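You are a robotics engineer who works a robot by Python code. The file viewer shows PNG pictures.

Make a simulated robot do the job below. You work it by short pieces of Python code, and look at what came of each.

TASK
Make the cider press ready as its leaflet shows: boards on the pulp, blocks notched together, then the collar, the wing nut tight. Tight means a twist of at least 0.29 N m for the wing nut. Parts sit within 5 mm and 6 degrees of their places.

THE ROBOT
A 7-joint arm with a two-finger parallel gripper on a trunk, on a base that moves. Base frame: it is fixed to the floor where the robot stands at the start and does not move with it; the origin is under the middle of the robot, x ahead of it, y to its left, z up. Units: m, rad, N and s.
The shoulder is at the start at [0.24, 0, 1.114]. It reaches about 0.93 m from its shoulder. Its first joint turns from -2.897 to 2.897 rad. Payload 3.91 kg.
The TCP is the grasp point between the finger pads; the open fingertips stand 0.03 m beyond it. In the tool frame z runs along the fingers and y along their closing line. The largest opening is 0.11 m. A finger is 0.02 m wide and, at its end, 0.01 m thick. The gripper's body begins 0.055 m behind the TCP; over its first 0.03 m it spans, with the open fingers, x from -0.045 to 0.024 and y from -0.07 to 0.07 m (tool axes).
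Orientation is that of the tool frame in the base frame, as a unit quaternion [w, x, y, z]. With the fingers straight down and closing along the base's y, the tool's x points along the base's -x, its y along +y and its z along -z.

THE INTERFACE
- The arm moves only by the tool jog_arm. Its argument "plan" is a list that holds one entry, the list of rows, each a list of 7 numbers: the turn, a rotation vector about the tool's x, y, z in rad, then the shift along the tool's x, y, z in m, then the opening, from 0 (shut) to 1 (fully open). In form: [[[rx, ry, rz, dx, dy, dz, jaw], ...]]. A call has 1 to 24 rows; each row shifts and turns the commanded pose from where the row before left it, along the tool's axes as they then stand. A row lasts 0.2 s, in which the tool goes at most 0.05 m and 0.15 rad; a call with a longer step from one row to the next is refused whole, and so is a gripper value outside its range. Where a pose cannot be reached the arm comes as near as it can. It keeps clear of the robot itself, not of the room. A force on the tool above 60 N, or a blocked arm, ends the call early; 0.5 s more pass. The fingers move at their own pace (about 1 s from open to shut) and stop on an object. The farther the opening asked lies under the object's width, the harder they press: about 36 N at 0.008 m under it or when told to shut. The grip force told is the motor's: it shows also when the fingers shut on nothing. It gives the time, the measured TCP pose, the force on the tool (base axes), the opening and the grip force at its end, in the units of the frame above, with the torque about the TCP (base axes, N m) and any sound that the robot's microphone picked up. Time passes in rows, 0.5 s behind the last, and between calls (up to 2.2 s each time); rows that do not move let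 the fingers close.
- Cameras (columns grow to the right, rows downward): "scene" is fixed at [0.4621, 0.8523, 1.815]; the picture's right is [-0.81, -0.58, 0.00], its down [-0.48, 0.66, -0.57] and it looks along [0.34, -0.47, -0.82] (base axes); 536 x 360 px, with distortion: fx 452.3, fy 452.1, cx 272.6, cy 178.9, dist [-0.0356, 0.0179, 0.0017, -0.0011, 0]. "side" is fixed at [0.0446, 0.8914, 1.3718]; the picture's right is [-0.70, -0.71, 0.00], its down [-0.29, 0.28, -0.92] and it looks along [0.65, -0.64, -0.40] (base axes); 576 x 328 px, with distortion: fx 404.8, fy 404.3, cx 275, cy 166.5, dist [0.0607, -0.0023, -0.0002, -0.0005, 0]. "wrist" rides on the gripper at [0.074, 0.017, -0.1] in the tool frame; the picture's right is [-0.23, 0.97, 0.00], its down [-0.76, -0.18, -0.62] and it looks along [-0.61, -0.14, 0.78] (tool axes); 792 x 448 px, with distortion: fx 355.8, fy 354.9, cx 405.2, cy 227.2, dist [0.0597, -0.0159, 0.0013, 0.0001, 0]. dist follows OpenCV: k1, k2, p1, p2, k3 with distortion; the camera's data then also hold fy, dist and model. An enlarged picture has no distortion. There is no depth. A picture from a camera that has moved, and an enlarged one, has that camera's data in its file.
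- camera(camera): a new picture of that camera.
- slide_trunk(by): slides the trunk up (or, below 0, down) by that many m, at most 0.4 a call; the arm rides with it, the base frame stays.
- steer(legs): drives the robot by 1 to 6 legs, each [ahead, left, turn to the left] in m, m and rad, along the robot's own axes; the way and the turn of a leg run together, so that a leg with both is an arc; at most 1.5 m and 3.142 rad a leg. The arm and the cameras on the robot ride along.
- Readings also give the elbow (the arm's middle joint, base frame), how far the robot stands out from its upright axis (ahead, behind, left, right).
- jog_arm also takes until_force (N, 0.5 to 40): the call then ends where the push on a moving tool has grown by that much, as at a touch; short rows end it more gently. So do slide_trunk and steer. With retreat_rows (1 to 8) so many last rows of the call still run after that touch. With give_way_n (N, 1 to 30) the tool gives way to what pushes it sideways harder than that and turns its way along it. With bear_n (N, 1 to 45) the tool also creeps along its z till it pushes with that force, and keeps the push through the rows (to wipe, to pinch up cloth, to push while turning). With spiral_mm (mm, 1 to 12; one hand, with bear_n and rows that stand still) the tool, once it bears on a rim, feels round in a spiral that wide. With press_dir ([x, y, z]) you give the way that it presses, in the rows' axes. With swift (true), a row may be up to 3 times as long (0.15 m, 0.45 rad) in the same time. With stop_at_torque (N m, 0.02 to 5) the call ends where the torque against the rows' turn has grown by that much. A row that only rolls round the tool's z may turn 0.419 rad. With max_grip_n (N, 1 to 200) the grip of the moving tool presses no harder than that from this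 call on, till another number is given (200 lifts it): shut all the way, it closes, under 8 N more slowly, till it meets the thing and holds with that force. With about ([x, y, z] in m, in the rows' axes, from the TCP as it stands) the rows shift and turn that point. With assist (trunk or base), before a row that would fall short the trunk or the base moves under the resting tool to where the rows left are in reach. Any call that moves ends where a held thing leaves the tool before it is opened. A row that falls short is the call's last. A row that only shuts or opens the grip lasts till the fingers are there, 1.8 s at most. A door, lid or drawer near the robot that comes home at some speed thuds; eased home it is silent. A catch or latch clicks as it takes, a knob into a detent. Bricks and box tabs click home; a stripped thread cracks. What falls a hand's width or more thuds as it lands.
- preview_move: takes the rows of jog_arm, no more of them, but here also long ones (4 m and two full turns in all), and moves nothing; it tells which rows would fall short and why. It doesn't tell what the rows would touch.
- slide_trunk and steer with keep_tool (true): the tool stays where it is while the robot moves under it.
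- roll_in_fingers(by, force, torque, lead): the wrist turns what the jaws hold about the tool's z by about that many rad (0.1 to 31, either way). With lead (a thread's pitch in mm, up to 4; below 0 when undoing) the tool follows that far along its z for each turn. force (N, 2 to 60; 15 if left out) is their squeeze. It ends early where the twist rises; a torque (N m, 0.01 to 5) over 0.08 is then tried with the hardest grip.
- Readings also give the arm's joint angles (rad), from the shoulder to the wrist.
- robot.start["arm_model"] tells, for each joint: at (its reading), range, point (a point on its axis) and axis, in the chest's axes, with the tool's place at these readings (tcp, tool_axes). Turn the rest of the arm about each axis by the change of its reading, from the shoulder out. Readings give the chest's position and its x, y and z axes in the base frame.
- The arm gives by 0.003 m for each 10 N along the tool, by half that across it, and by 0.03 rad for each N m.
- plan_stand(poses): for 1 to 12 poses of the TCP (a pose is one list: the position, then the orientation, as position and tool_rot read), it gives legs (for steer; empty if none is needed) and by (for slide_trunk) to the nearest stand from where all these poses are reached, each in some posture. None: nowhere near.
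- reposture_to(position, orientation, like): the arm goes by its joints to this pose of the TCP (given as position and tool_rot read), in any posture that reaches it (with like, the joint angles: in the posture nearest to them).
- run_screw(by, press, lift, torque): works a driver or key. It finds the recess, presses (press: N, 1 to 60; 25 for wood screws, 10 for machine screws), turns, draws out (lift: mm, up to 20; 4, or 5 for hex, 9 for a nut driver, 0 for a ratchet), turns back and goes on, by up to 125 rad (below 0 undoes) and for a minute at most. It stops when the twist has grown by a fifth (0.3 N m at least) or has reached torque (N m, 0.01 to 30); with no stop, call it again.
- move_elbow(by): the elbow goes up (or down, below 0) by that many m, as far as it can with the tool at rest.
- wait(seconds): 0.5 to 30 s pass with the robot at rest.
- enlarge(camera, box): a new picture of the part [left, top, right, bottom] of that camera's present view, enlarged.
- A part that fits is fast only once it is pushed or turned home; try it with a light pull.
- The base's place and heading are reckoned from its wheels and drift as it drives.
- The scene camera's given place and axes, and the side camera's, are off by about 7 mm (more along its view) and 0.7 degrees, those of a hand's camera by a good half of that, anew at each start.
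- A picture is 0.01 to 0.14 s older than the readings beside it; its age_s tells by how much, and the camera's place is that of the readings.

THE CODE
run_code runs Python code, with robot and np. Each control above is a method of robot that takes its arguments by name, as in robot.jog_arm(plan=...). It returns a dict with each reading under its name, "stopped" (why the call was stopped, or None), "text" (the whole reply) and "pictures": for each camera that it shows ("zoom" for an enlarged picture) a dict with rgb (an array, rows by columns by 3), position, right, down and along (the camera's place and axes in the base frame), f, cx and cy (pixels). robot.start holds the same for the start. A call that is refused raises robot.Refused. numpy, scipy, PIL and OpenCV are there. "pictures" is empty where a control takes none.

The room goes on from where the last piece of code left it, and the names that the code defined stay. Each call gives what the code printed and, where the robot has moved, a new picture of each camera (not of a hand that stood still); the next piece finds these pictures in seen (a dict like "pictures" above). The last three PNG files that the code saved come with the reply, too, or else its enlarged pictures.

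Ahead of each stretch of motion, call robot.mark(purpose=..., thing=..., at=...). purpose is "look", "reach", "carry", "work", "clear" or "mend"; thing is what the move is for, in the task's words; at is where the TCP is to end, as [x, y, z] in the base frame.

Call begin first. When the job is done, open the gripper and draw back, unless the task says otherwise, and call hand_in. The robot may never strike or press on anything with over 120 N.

Request:
begin()

```text
The code runs in /workdir/runs/start0.
time_s: 0.0
position: [0.4115, -0.2534, 1.2019]
tool_rot: [0.0, 0.0, 1.0, -0.001]
contact_force: [-0.6, 0.3, 0.2]
ft_torque: [0.0, -0.02, 0.0]
grip_width: 0.1102
finger_force: 0.0
joint angles: [-0.138, 1.857, 0.846, 2.089, 0.909, 1.995, 0.934]
elbow: [0.5794, 0.0198, 1.2387]
trunk travel left (down, up): [-0.629, 0.053]
robot x, y, heading: [0.0038, -0.0007, -0.0]
stands out: [0.655, 0.34, 0.34, 0.34]
chest position: [0.1407, -0.0011, 1.1142]
chest axes: [[1.0, 0.0, 0.0], [0.0, 1.0, 0.0], [0.0, 0.0, 1.0]]
at 0 s; pictures: scene, wrist, side
```

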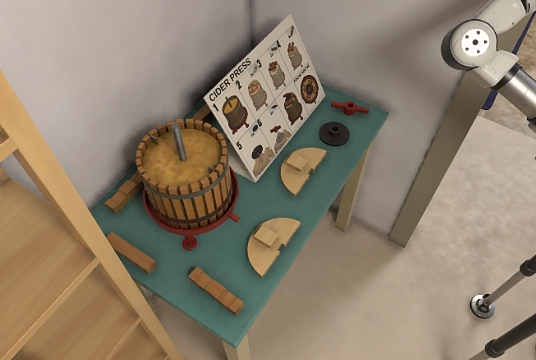

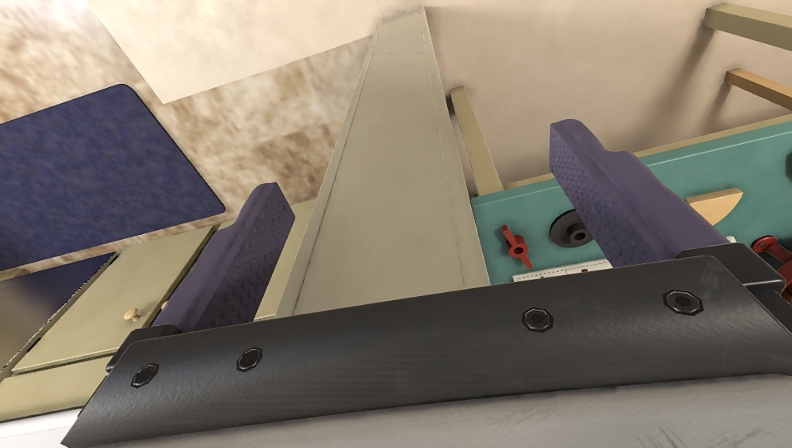

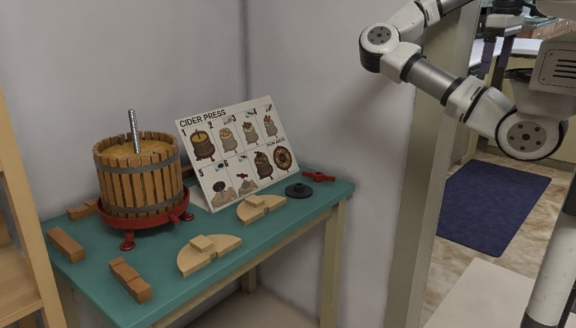

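```python
from PIL import Image
import json
print({k:v for k,v in robot.start.items() if k not in('pictures',)})
def save(p,name):
    Image.fromarray(np.asarray(p['rgb']).astype(np.uint8)).save(name)
r=robot.enlarge(camera='scene',box=[195,5,335,190]); print(r['text']); z=r['pictures']['zoom']; print({k:v for k,v in z.items() if k!='rgb'}, z['rgb'].shape); save(z,'a.png')
r=robot.enlarge(camera='side',box=[170,90,305,215]); z=r['pictures']['zoom']; save(z,'b.png')
```

```text
{'stopped': None, 'text': 'time_s: 0.0\nposition: [0.4115, -0.2534, 1.2019]\ntool_rot: [0.0, 0.0, 1.0, -0.001]\ncontact_force: [-0.6, 0.3, 0.2]\nft_torque: [0.0, -0.02, 0.0]\ngrip_width: 0.1102\nfinger_force: 0.0\njoint angles: [-0.138, 1.857, 0.846, 2.089, 0.909, 1.995, 0.934]\nelbow: [0.5794, 0.0198, 1.2387]\ntrunk travel left (down, up): [-0.629, 0.053]\nrobot x, y, heading: [0.0038, -0.0007, -0.0]\nstands out: [0.655, 0.34, 0.34, 0.34]\nchest position: [0.1407, -0.0011, 1.1142]\nchest axes: [[1.0, 0.0, 0.0], [0.0, 1.0, 0.0], [0.0, 0.0, 1.0]]', 'time_s': 0.0, 'position': [0.4115, -0.2534, 1.2019], 'tool_rot': [0.0, 0.0, 1.0, -0.001], 'contact_force': [-0.6, 0.3, 0.2], 'ft_torque': [0.0, -0.02, 0.0], 'grip_width': 0.1102, 'finger_force': 0.0, 'joint angles': [-0.138, 1.857, 0.846, 2.089, 0.909, 1.995, 0.934], 'elbow': [0.5794, 0.0198, 1.2387], 'trunk travel left (down, up)': [-0.629, 0.053], 'robot x, y, heading': [0.0038, -0.0007, -0.0], 'stands out': [0.655, 0.34, 0.34, 0.34], 'chest position': [0.1407, -0.0011, 1.1142], 'chest axes': [[1.0, 0.0, 0.0], [0.0, 1.0, 0.0], [0.0, 0.0, 1.0]], 'arm_model': {'at': [-0.13823, 1.85703, 0.84614, 2.08898, 0.90914, 1.99543, 0.9341], 'range': [[-2.86234, 2.86234], [-1.15192, 2.16421], [-2.56563, 2.56563], [0.03491, 2.56563], [-2.86234, 2.86234], [-2.00713,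 2.00713], [-3.00197, 3.00197]], 'point': [[0.1, 0.0, 0.1], [0.1, 0.0, 0.0], [0.2026, 0.0143, 0.0305], [0.4392, 0.0205, 0.1241], [0.4044, -0.0732, 0.1914], [0.2717, -0.2524, 0.2924], [0.2717, -0.2525, 0.2224]], 'axis': [[0.0, 0.0, -1.0], [0.1378, -0.9905, 0.0], [0.9502, 0.1322, 0.2824], [0.3008, -0.6274, -0.7183], [-0.542, -0.7321, 0.4125], [0.8039, -0.5948, 0.0008], [0.0002, -0.001, -1.0]], 'slides': [False, False, False, False, False, False, False], 'tcp': [0.2718, -0.2526, 0.0874], 'tool_axes': [[-1.0, 0.0002, -0.0002], [0.0002, 1.0, -0.001], [0.0002, -0.001, -1.0]]}}
1.92 times; it has an f, cx and cy of its own
{'position': array([0.4621, 0.8523, 1.815 ]), 'right': array([-0.8113, -0.5847,  0.    ]), 'down': array([-0.4785,  0.664 , -0.5746]), 'along': array([ 0.3359, -0.4662, -0.8184]), 'f': 866.7, 'cx': 282.3, 'cy': 335.9, 'age_s': 0.094} (357, 536, 3)
at 0 s; pictures: a.png, b.png
```

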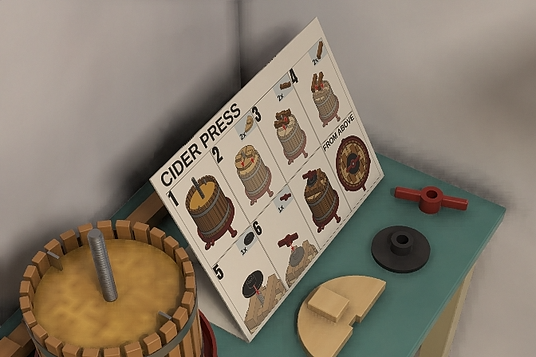

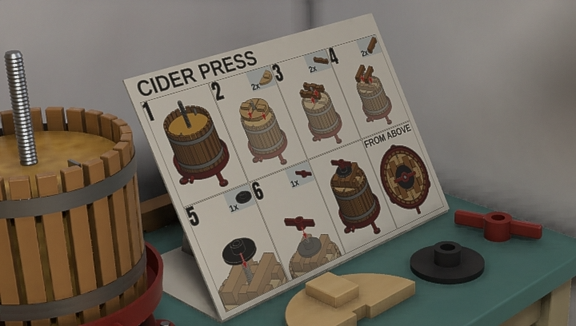

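```python
def zoom(cam,box,name=None,scale=1):
    r=robot.enlarge(camera=cam,box=box); z=r['pictures']['zoom']
    if name:
        im=Image.fromarray(np.asarray(z['rgb']).astype(np.uint8))
        if scale!=1: im=im.resize((int(im.width*scale),int(im.height*scale)),Image.LANCZOS)
        im.save(name)
    return z
z=zoom('side',[205,103,265,158],'a.png',2);print(z['f'])
z=zoom('side',[245,98,295,148],'b.png',2)
z=zoom('side',[245,135,300,185],'c.png',2)
```

```text
2402.4
at 0 s; pictures: a.png, b.png, c.png
```

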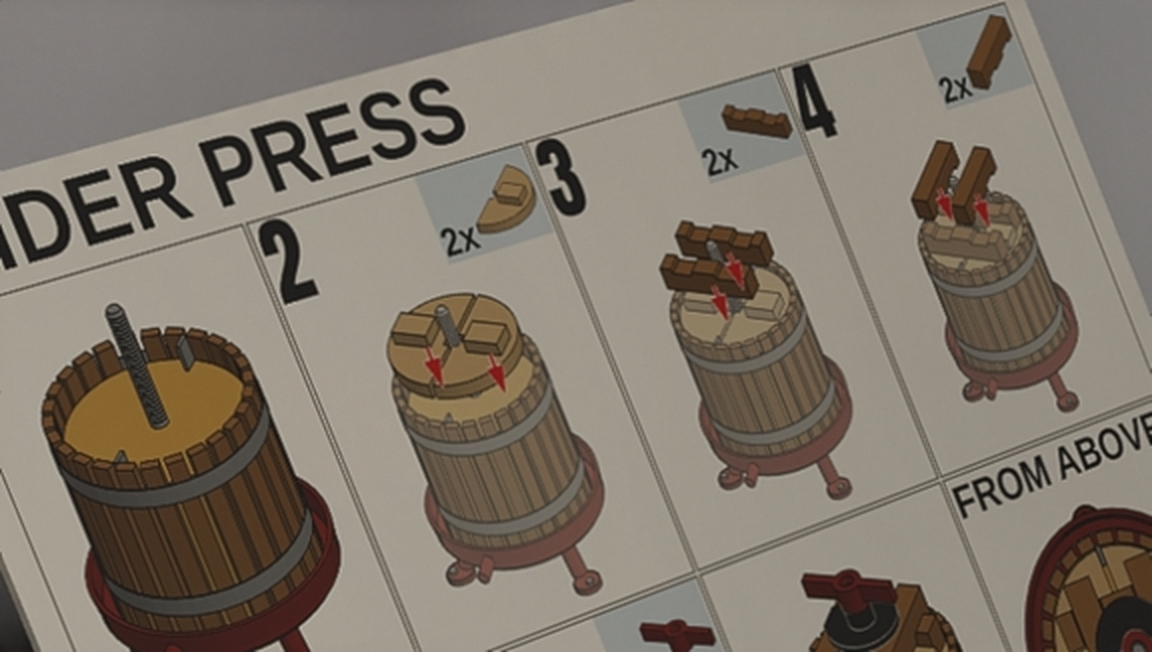

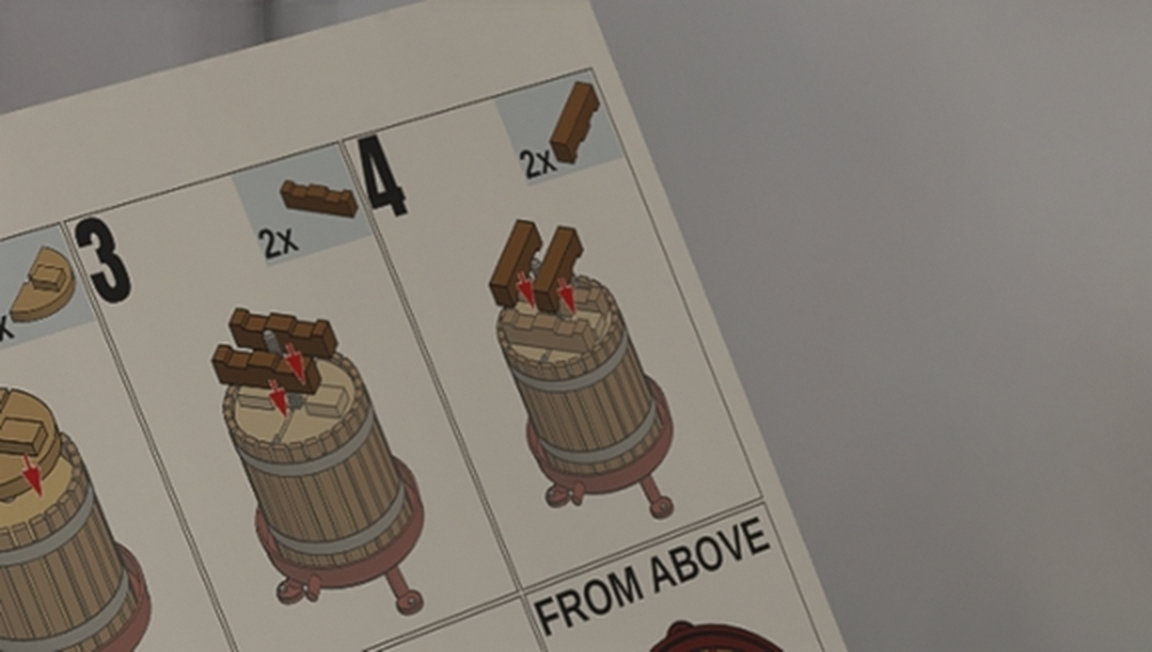

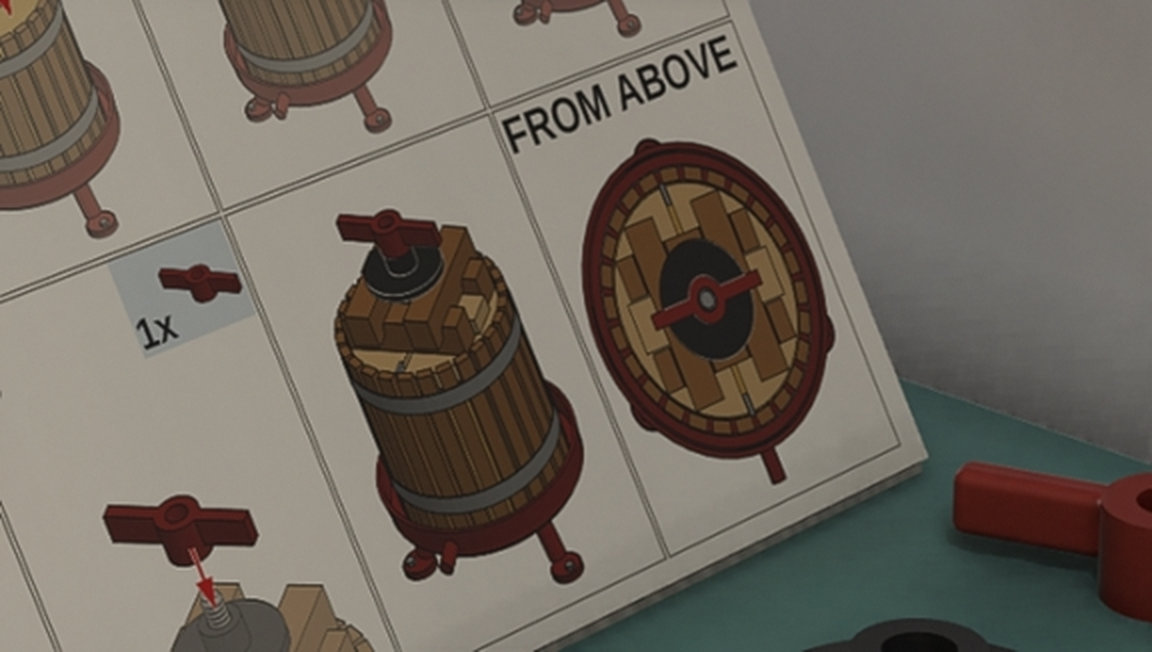

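```python
z=zoom('side',[195,158,265,213],'a.png',2)
z=zoom('scene',[125,105,250,255],'b.png',2)
z=zoom('side',[80,100,205,255],'c.png',2)
```

```text
at 0 s; pictures: a.png, b.png, c.png
```

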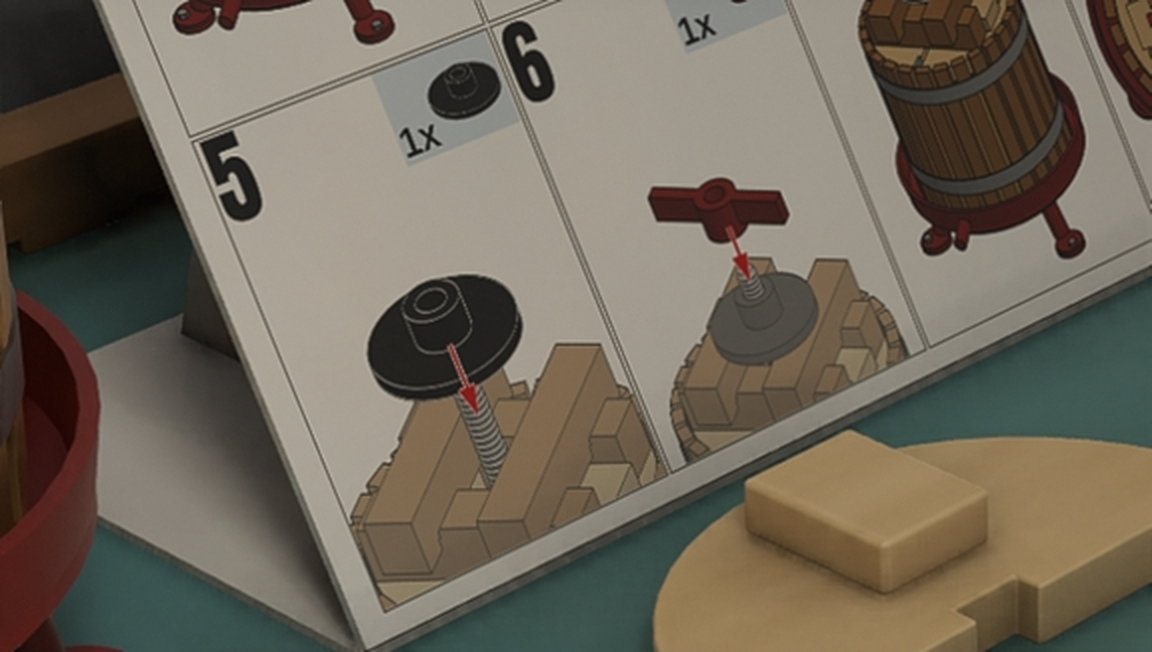

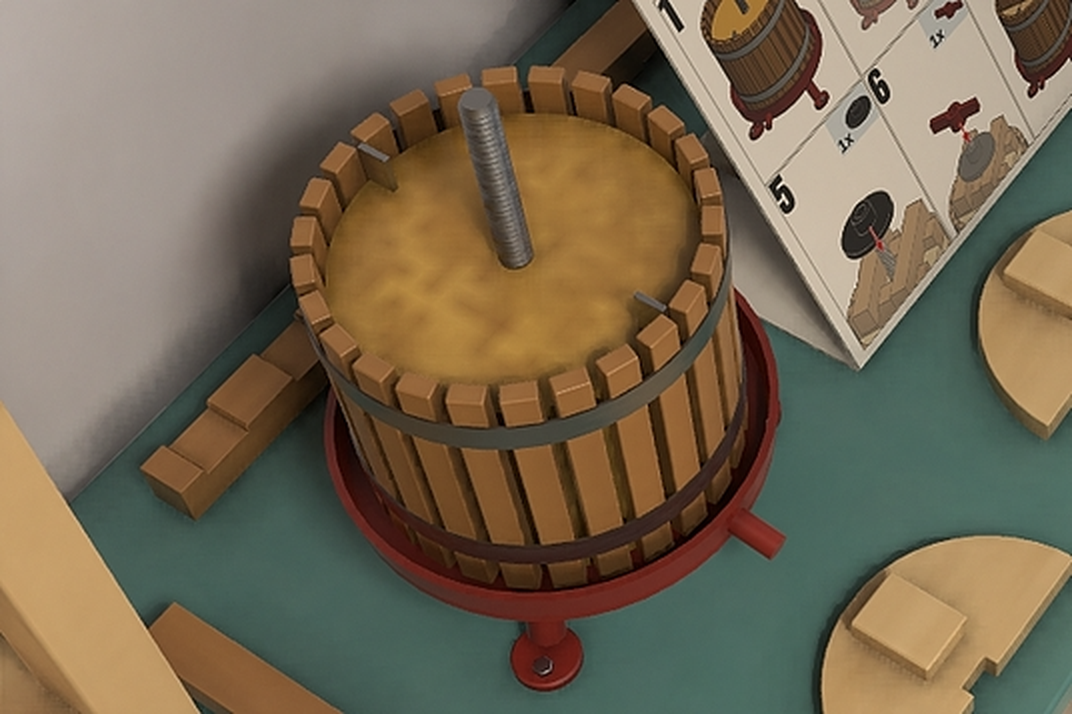

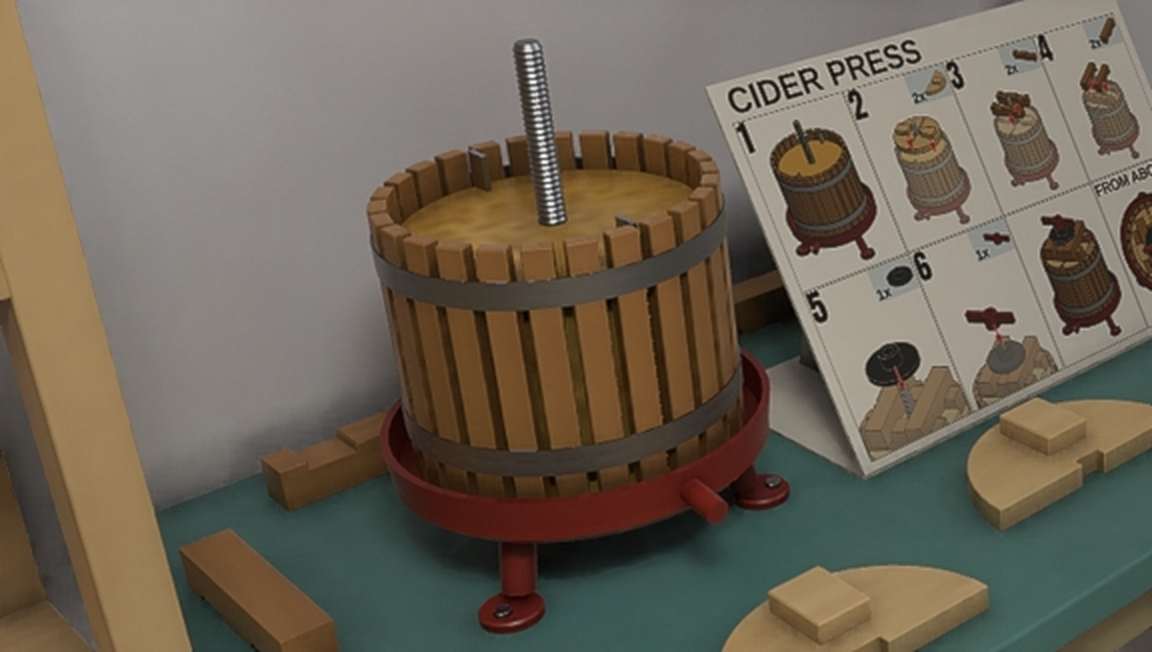

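```python
import cv2, pickle
def mosaic(cam,box,S=6):
    # undistorted mosaic with f = S*f0 about
    W,H={'scene':(536,360),'side':(576,328),'wrist':(792,448)}[cam]
    tw,th=W/6,H/6
    tiles=[]
    xs=np.arange(box[0],box[2],tw*0.85); ys=np.arange(box[1],box[3],th*0.85)
    for y in ys:
        for x in xs:
            x0=min(x,W-tw); y0=min(y,H-th)
            tiles.append(zoom(cam,[float(x0),float(y0),float(x0+tw),float(y0+th)]))
    F={'scene':452.3,'side':404.8,'wrist':355.8}[cam]*S
    ext=[]
    for t in tiles:
        h,w=t['rgb'].shape[:2]
        ext.append([(-t['cx'])/t['f'],(-t['cy'])/t['f'],(w-t['cx'])/t['f'],(h-t['cy'])/t['f']])
    ext=np.array(ext); u0,v0=ext[:,0].min(),ext[:,1].min(); u1,v1=ext[:,2].max(),ext[:,3].max()
    cx,cy=-u0*F,-v0*F
    Wm,Hm=int((u1-u0)*F),int((v1-v0)*F)
    acc=np.zeros((Hm,Wm,3)); ws=np.zeros((Hm,Wm))
    for t in tiles:
        s=F/t['f']; M=np.array([[s,0,cx-s*t['cx']],[0,s,cy-s*t['cy']]])
        h,w=t['rgb'].shape[:2]
        wt=np.outer(np.minimum(np.arange(h),np.arange(h)[::-1]).clip(0,20),np.minimum(np.arange(w),np.arange(w)[::-1]).clip(0,20)).astype(np.float32)
        a=cv2.warpAffine(t['rgb'].astype(np.float32),M,(Wm,Hm),flags=cv2.INTER_CUBIC,borderMode=cv2.BORDER_REPLICATE)
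        b=cv2.warpAffine(wt,M,(Wm,Hm))
        acc+=a*b[...,None]; ws+=b
    img=(acc/np.maximum(ws,1e-6)[...,None]).clip(0,255).astype(np.uint8)
    t=tiles[0]
    return dict(rgb=img,position=t['position'],right=t['right'],down=t['down'],along=t['along'],f=F,cx=cx,cy=cy),tiles
import time
t0=time.time()
MS,ts=mosaic('scene',[70,0,400,350]); print(time.time()-t0, MS['rgb'].shape,[ (t['f'],t['cx'],t['cy'],t['along']) for t in ts[:3]])
MD,td=mosaic('side',[20,90,370,328]); print(time.time()-t0, MD['rgb'].shape)
save(MS,'a.png'); save(MD,'b.png')
pickle.dump((MS,MD),open('m0.pkl','wb'))
print({k:v for k,v in MS.items() if k!='rgb'},{k:v for k,v in MD.items() if k!='rgb'})
print({k:{a:b for a,b in v.items() if a!='rgb'} for k,v in robot.start['pictures'].items()})
```

```text
38.72163224220276 (2184, 2394, 3) [(2625.7, 1192.3, 1051.8, array([ 0.3359, -0.4662, -0.8184])), (2639.8, 749.4, 1054.1, array([ 0.3359, -0.4662, -0.8184])), (2650.5, 303.1, 1057.0, array([ 0.3359, -0.4662, -0.8184]))]
65.37922549247742 (1419, 2506, 3)
{'position': array([0.4621, 0.8523, 1.815 ]), 'right': array([-0.8113, -0.5847,  0.    ]), 'down': array([-0.4785,  0.664 , -0.5746]), 'along': array([ 0.3359, -0.4662, -0.8184]), 'f': 2713.8, 'cx': np.float64(1232.3051909966866), 'cy': np.float64(1088.6538620373203)} {'position': array([0.0446, 0.8914, 1.3718]), 'right': array([-0.7042, -0.71  ,  0.    ]), 'down': array([-0.286 ,  0.2837, -0.9153]), 'along': array([ 0.6498, -0.6445, -0.4028]), 'f': 2428.8, 'cx': np.float64(1506.2495948669437), 'cy': np.float64(458.36464746772594)}
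{'scene': {'position': array([0.4621, 0.8523, 1.815 ]), 'right': array([-0.8113, -0.5847,  0.    ]), 'down': array([-0.4785,  0.664 , -0.5746]), 'along': array([ 0.3359, -0.4662, -0.8184]), 'f': 452.3, 'cx': 272.6, 'cy': 178.9, 'fy': 452.1, 'dist': array([-0.0356,  0.0179,  0.0017, -0.0011,  0.    ]), 'model': 'radial', 'age_s': 0.094}, 'wrist': {'position': array([ 0.3386, -0.2341,  1.3004]), 'right': array([ 0.2277,  0.9737, -0.0025]), 'down': array([ 0.7618, -0.1766,  0.6232]), 'along': array([ 0.6064, -0.1438, -0.782 ]), 'f': 355.8, 'cx': 405.2, 'cy': 227.2, 'fy': 354.9, 'dist': array([ 0.0597, -0.0159,  0.0013,  0.0001,  0.    ]), 'model': 'radial', 'age_s': 0.075}, 'side': {'position': array([0.0446, 0.8914, 1.3718]), 'right': array([-0.7042, -0.71  ,  0.    ]), 'down': array([-0.286 ,  0.2837, -0.9153]), 'along': array([ 0.6498, -0.6445, -0.4028]), 'f': 404.8, 'cx': 275.0, 'cy': 166.5, 'fy': 404.3, 'dist': array([ 0.0607, -0.0023, -0.0002, -0.0005,  0.    ]), 'model': 'radial', 'age_s': 0.067}}
at 0 s; pictures: none, as the robot has not moved
```

View /workdir/runs/start0/a.png

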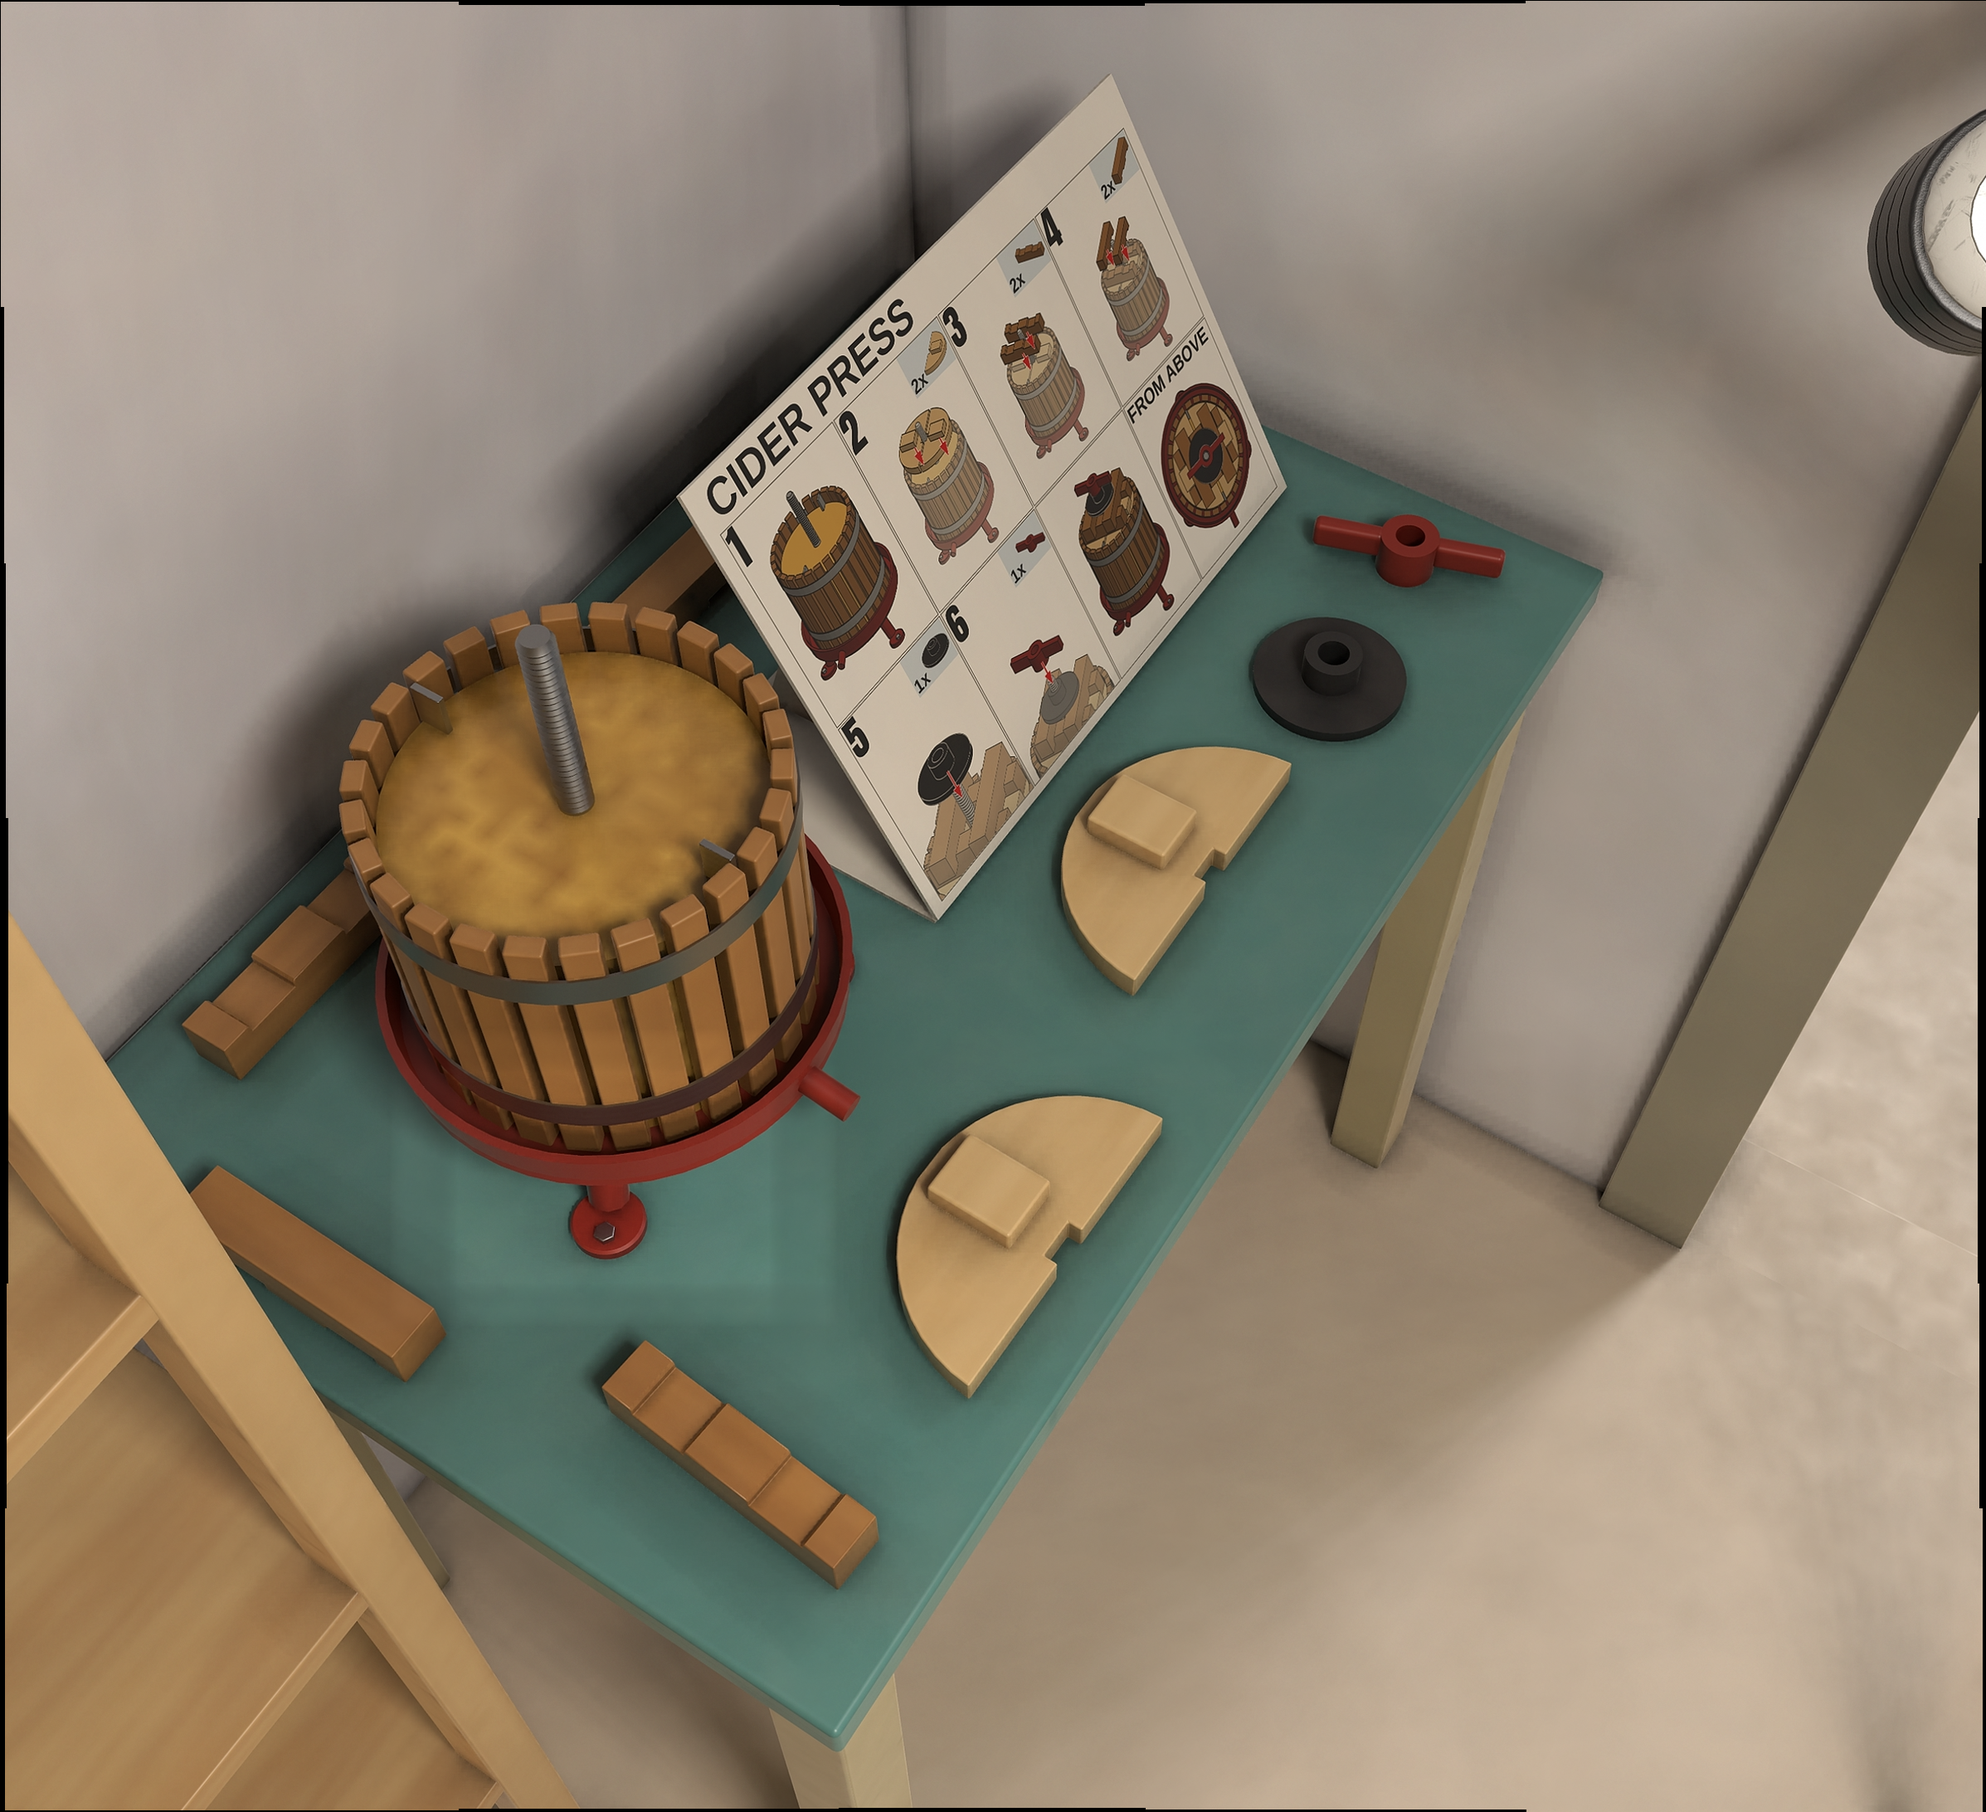

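View /workdir/runs/start0/b.png

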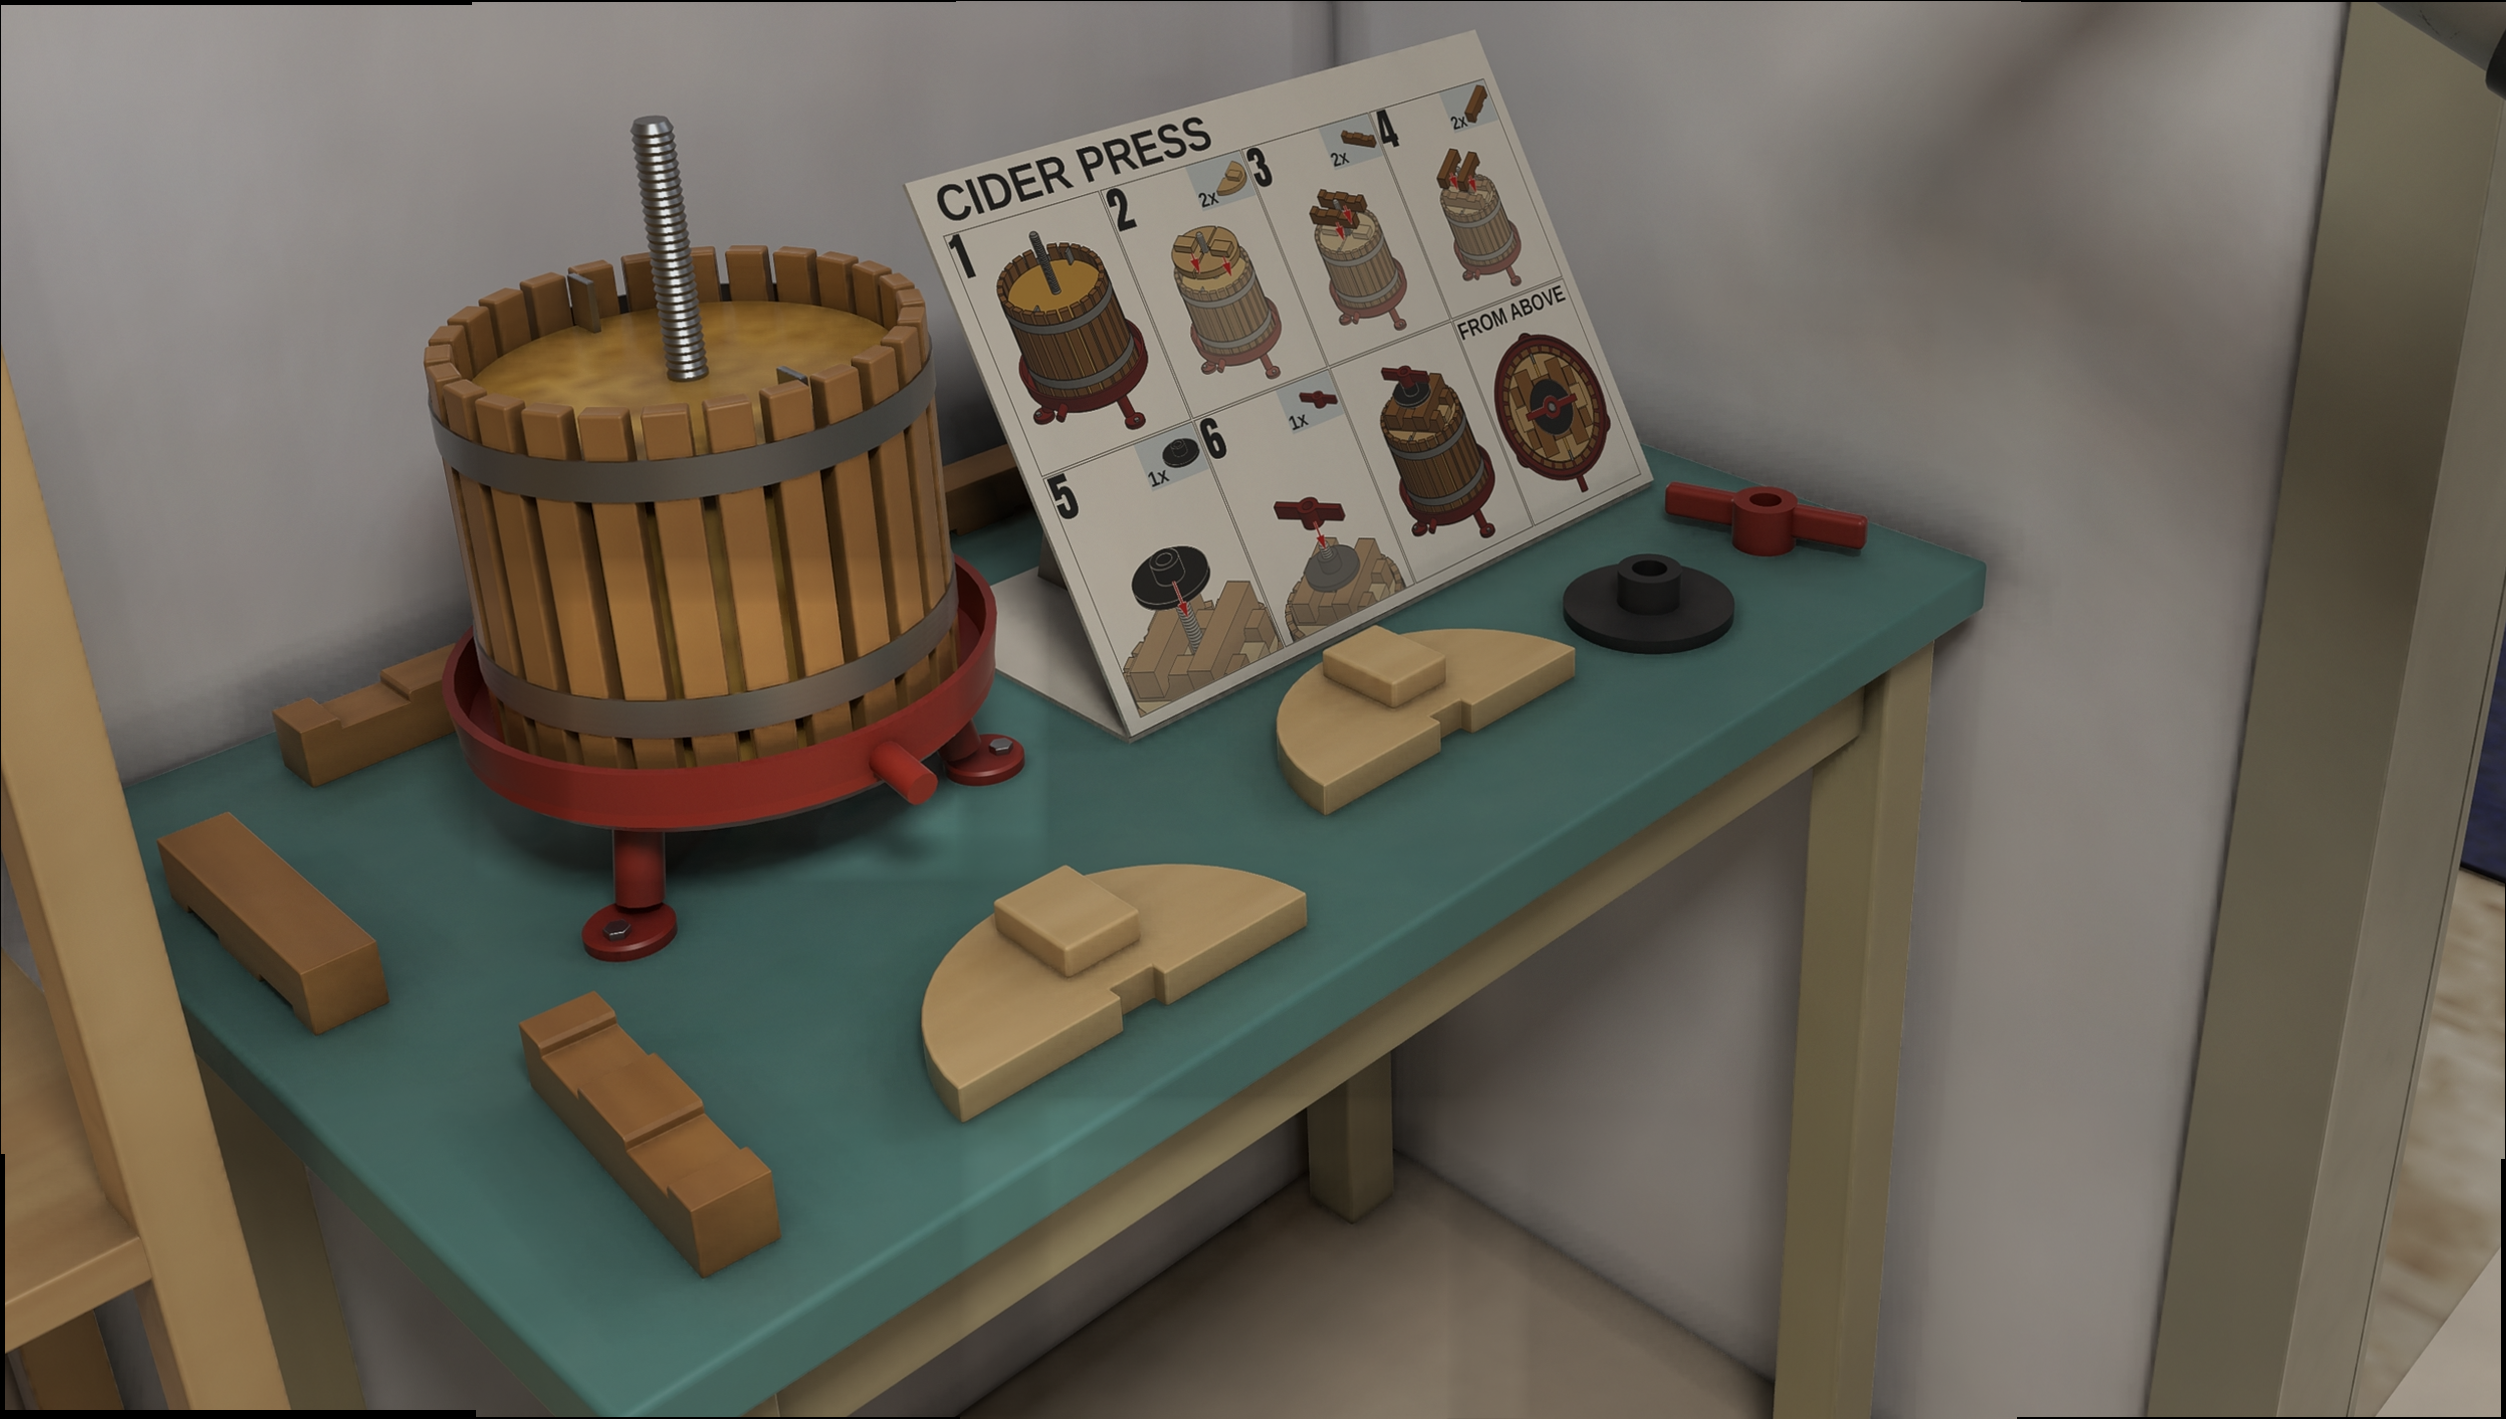

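```python
from scipy.spatial.transform import Rotation as Rot
from scipy.optimize import least_squares
np.set_printoptions(precision=4,suppress=True,linewidth=160)
def ray(c,uv):
    d=np.array(c['along'])+np.array(c['right'])*(uv[0]-c['cx'])/c['f']+np.array(c['down'])*(uv[1]-c['cy'])/c['f']
    return np.array(c['position'],float),d/np.linalg.norm(d)
def tri(rays):
    A=np.zeros((3,3));b=np.zeros(3)
    for o,d in rays:
        M=np.eye(3)-np.outer(d,d);A+=M;b+=M@o
    p=np.linalg.solve(A,b)
    return p,[np.linalg.norm(np.cross(p-o,d)) for o,d in rays]
def proj(c,P):
    P=np.atleast_2d(P)-c['position']; z=P@c['along']
    return np.stack([P@c['right']/z*c['f']+c['cx'],P@c['down']/z*c['f']+c['cy']],-1)
def onz(c,uv,z):
    o,d=ray(c,uv); return o+d*(z-o[2])/d[2]
k=2394/2016
C={'A_c1':((984,1405),(959,1089)),'A_c2':((1180,1135),(1306,893)),'A_c1b':((984,1419),(963,1121)),
'A_k1':((985,1151),(1066,866)),'A_k2':((1065,1201),(1138,911)),'A_k3':((1026,1253),(1066,950)),'A_k4':((943,1203),(994,903)),
'A_n1':((1072,1283),(1121,1001)),'A_n2':((1098,1247),(1166,974)),
'B_c1':((1150,995),(1324,786)),'B_c2':((1310,774),(1575,648)),'B_c1b':((1150,1010),(1326,814)),
'B_k1':((1141,785),(1376,626)),'B_k2':((1214,825),(1445,657)),'B_k3':((1182,868),(1393,685)),'B_k4':((1105,826),(1323,652)),
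'L1_1':((655,1360),(595,992)),'L1_2':((612,1408),(519,1024)),'L1_3':((848,1592),(692,1212)),'L1_4':((888,1541),(771,1172)),'L1_3b':((850,1612),(703,1277)),
'U1_1':((220,1184),(229,812)),'U1_4':((441,1328),(375,940)),'U1_3':((399,1376),(302,974)),'U1_3b':((412,1401),(318,1034)),'U1_4b':((452,1353),(389,1001)),
'L2_1':((186,1041),(274,712)),'L2_2':((230,1068),(302,735)),'L2_2b':((244,1094),(315,787)),'L2_3':((211,1016),(310,698)),
'lf1':((1128,75),(1476,30)),'lf2':((690,503),(906,183)),'lf3':((1306,493),(1653,480)),'lf4':((952,932),(1133,736)),
'screw':((541,645),(652,122)),'collar':((1353,662),(1649,568)),'nut':((1431,543),(1765,499)),
'finfar':((447,711),(592,286)),'finnear':((712,855),(780,369)),'tab':((1627,580),(1986,565))}
C={n:((np.array(a)+.5)*k-.5,np.array(b,float)) for n,(a,b) in C.items()}
P0={}
for n,(a,b) in C.items():
    p,e=tri([ray(MS,a),ray(MD,b)]);P0[n]=p;print(n,p,round(e[0]*2000,1))
```

```text
A_c1 [0.7443 0.5024 0.7616] 4.6
A_c2 [0.7496 0.3205 0.7637] 6.1
A_c1b [0.7439 0.5029 0.7463] 5.4
A_k1 [0.8223 0.3953 0.7787] 5.3
A_k2 [0.7715 0.3946 0.7793] 6.1
A_k3 [0.7712 0.4307 0.7781] 3.8
A_k4 [0.8223 0.432  0.7772] 4.2
A_n1 [0.7474 0.4225 0.7601] 5.5
A_n2 [0.748  0.3987 0.7612] 5.5
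B_c1 [0.8116 0.2567 0.764 ] 6.7
B_c2 [0.8219 0.074  0.765 ] 6.9
B_c1b [0.8113 0.2563 0.7485] 6.5
B_k1 [0.8917 0.1503 0.7807] 5.3
B_k2 [0.8412 0.1495 0.7811] 6.7
B_k3 [0.8398 0.1855 0.7799] 5.2
B_k4 [0.8925 0.1857 0.7786] 4.8
L1_1 [0.8852 0.5821 0.7755] 4.9
L1_2 [0.8853 0.6135 0.7763] 4.5
L1_3 [0.7371 0.6171 0.7753] 4.4
L1_4 [0.7369 0.5867 0.775 ] 5.6
L1_3b [0.7386 0.6168 0.7442] 4.9
U1_1 [1.1298 0.6394 0.7773] 5.6
U1_4 [0.9811 0.6318 0.7777] 4.4
U1_3 [0.9807 0.6618 0.7761] 4.2
U1_3b [0.9811 0.6616 0.7455] 5.1
U1_4b [0.9831 0.6314 0.7455] 4.9
L2_1 [1.2089 0.5907 0.778 ] 5.3
L2_2 [1.1778 0.5887 0.7772] 4.7
L2_2b [1.1806 0.5877 0.7463] 5.1
L2_3 [1.2097 0.5726 0.7786] 4.3
lf1 [ 1.0959 -0.1214  1.0131] 6.3
lf2 [1.0759 0.2902 1.0113] 4.5
lf3 [ 0.9511 -0.1307  0.7555] 6.8
lf4 [0.9307 0.2805 0.7519] 6.1
screw [1.0152 0.4438 1.0856] 3.8
collar [ 0.8424 -0.0061  0.7767] 7.1
nut [ 0.8534 -0.1184  0.7784] 7.6
finfar [1.093  0.4482 0.9929] 4.2
finnear [0.9369 0.4401 0.9934] 4.1
tab [ 0.7474 -0.1923  0.747 ] 7.5
at 0 s; pictures: none, as the robot has not moved
```

```python
S=lambda u,v:(np.array([u,v])+.5)*k-.5
for n,uv,z in [('tableback',S(108,1075),.746),('tableback2',S(340,852),.746),('tableback3',S(680,515),.746),('tablecorner',S(850,1762),.746),('tableleft',S(320,1405),.746),('tableright',S(1285,432),.746),
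 ('wallfloor',S(420,1512),0),('rwall',S(1335,1055),0),('rwall2',S(1620,1205),0),('door',S(1705,1268),0),('door2',S(1624,1222),0),('leg',S(1397,1186),0),('leg',S(1352,1160),0),
 ('U2 back',S(622,610),.777),('U2 back',S(706,536),.777),('U2 front',S(725,570),.777),('U2 front',S(675,617),.777),('L2 far',S(352,878),.777)]:
    print(n,onz(MS,uv,z))
for n,uv,z in [('wallfloor',(965,1412),0),('wallfloor',(1305,1175),0),('rwall',(1400,1152),0),('rwall',(1770,1380),0),('U2 back',(945,464),.777),('U2 back',(1005,444),.777),('U2 front',(947,488),.777),('U2 front',(1013,463),.777),('U2 notch',(956,530),.746)]:
    print(n,onz(MD,uv,z))
p,e=tri([ray(MS,S(143,1315)),ray(MD,(140,1237))]);print('shelf',p,e)
p,e=tri([ray(MS,S(160,1338)),ray(MD,(151,1278))]);print('shelf',p,e)
z=zoom('side',[340,0,576,328],'a.png',2); z=zoom('scene',[400,0,536,360],'b.png',2)
z=zoom('side',[0,0,150,328],'c.png',1)
```

```text
tableback [1.2503 0.6252 0.746 ]
tableback2 [1.2579 0.4438 0.746 ]
tableback3 [1.2771 0.1201 0.746 ]
tablecorner [0.6959 0.6733 0.746 ]
tableleft [1.0169 0.6925 0.746 ]
tableright [ 0.9986 -0.1765  0.746 ]
wallfloor [1.2693 0.5988 0.    ]
rwall [ 0.8905 -0.2158  0.    ]
rwall2 [ 0.6023 -0.2304  0.    ]
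door [ 0.513  -0.2183  0.    ]
door2 [ 0.5915 -0.2173  0.    ]
leg [ 0.7733 -0.1306  0.    ]
leg [ 0.8198 -0.1298  0.    ]
U2 back [1.229  0.2236 0.777 ]
U2 back [1.2282 0.1457 0.777 ]
U2 front [1.1995 0.1611 0.777 ]
U2 front [1.1988 0.209  0.777 ]
L2 far [1.2161 0.4646 0.777 ]
wallfloor [1.2945 0.2167 0.    ]
wallfloor [ 1.3163 -0.132   0.    ]
rwall [ 1.2816 -0.2082  0.    ]
rwall [ 0.8946 -0.2314  0.    ]
U2 back [1.2372 0.1867 0.777 ]
U2 back [1.2373 0.1435 0.777 ]
U2 front [1.2062 0.2052 0.777 ]
U2 front [1.2095 0.1566 0.777 ]
U2 notch [1.2107 0.1994 0.746 ]
shelf [1.3118 0.6789 0.447 ] [np.float64(0.007680746459216608), np.float64(0.007680746459216259)]
shelf [1.3043 0.6805 0.4241] [np.float64(0.007657653361948966), np.float64(0.007657653361948943)]
at 0 s; pictures: a.png, b.png, c.png
```

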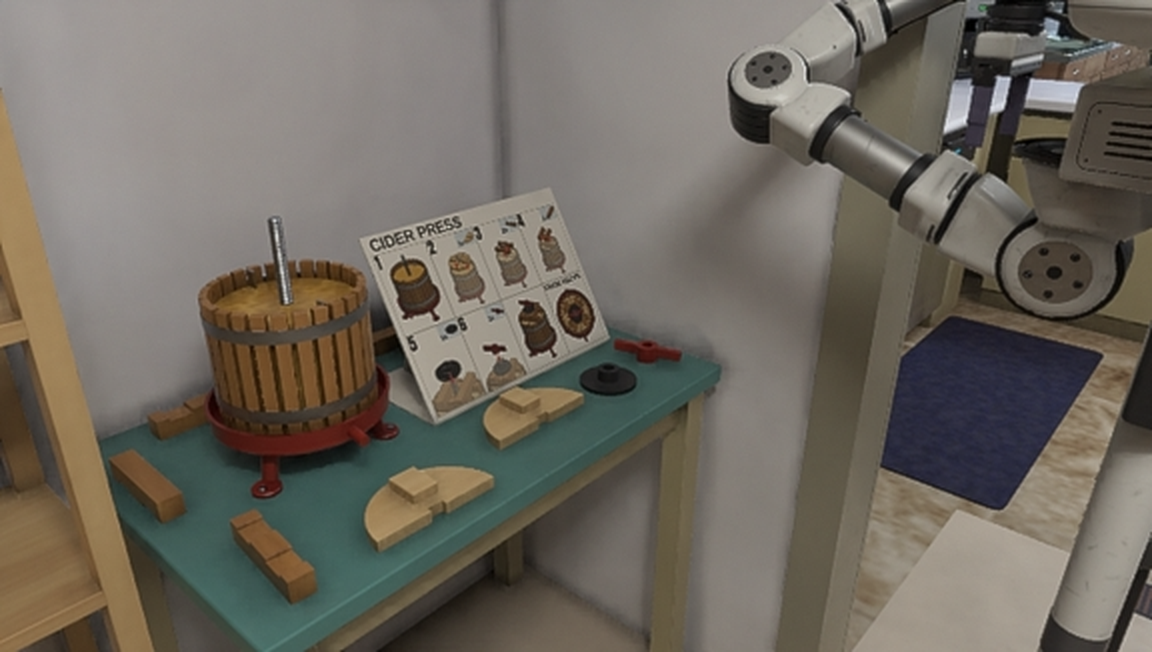

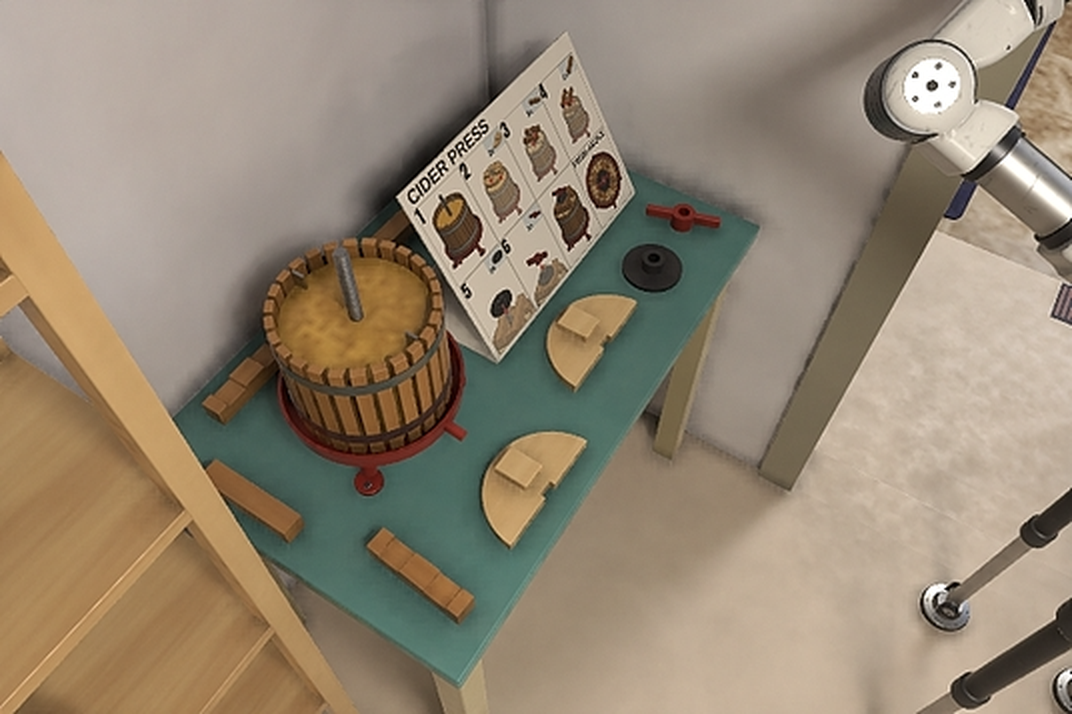

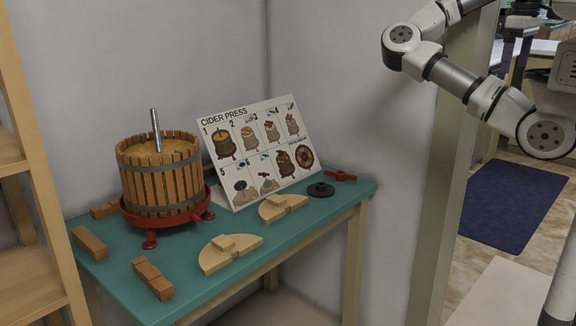

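```python
z=zoom('side',[440,0,576,85],'a.png',2); z=zoom('scene',[430,0,536,110],'b.png',2)
z=zoom('wrist',[440,0,792,280],'c.png',1.5)
# shelf edge
def vert(c1,uv1,c2,uv2):
    o1,d1=ray(c1,uv1);o2,d2=ray(c2,uv2)
    t=np.linalg.solve(np.c_[d1[:2],-d2[:2]],(o2-o1)[:2]);return o1[:2]+t[0]*d1[:2]
print(vert(MS,S(10,930),MD,(2,352)),vert(MS,S(585,1835),MD,(290,1410)),onz(MS,S(585,1835),0),onz(MS,S(850,1838),0.66))
print(onz(MS,S(1336,530),.778),onz(MS,S(1527,562),.778),tri([ray(MS,S(585,815)),ray(MD,(688,372))]))
r=robot.preview_move(plan=[[[0,0,0,0,0.3,0,1]]]);print(r)
```

```text
[0.956  0.7112] [1.053 0.69 ] [0.9885 0.7077 0.    ] [0.6927 0.6868 0.66  ]
[ 0.9092 -0.0894  0.778 ] [ 0.7983 -0.1353  0.778 ] (array([1.0121, 0.446 , 0.9723]), [np.float64(0.0023974423030567772), np.float64(0.0023974423030569104)])
{'stopped': None, 'text': 'every row is in reach', 'every row is in reach': '', 'pictures': {}}
at 0 s; pictures: scene, wrist, side, a.png, b.png, c.png
```

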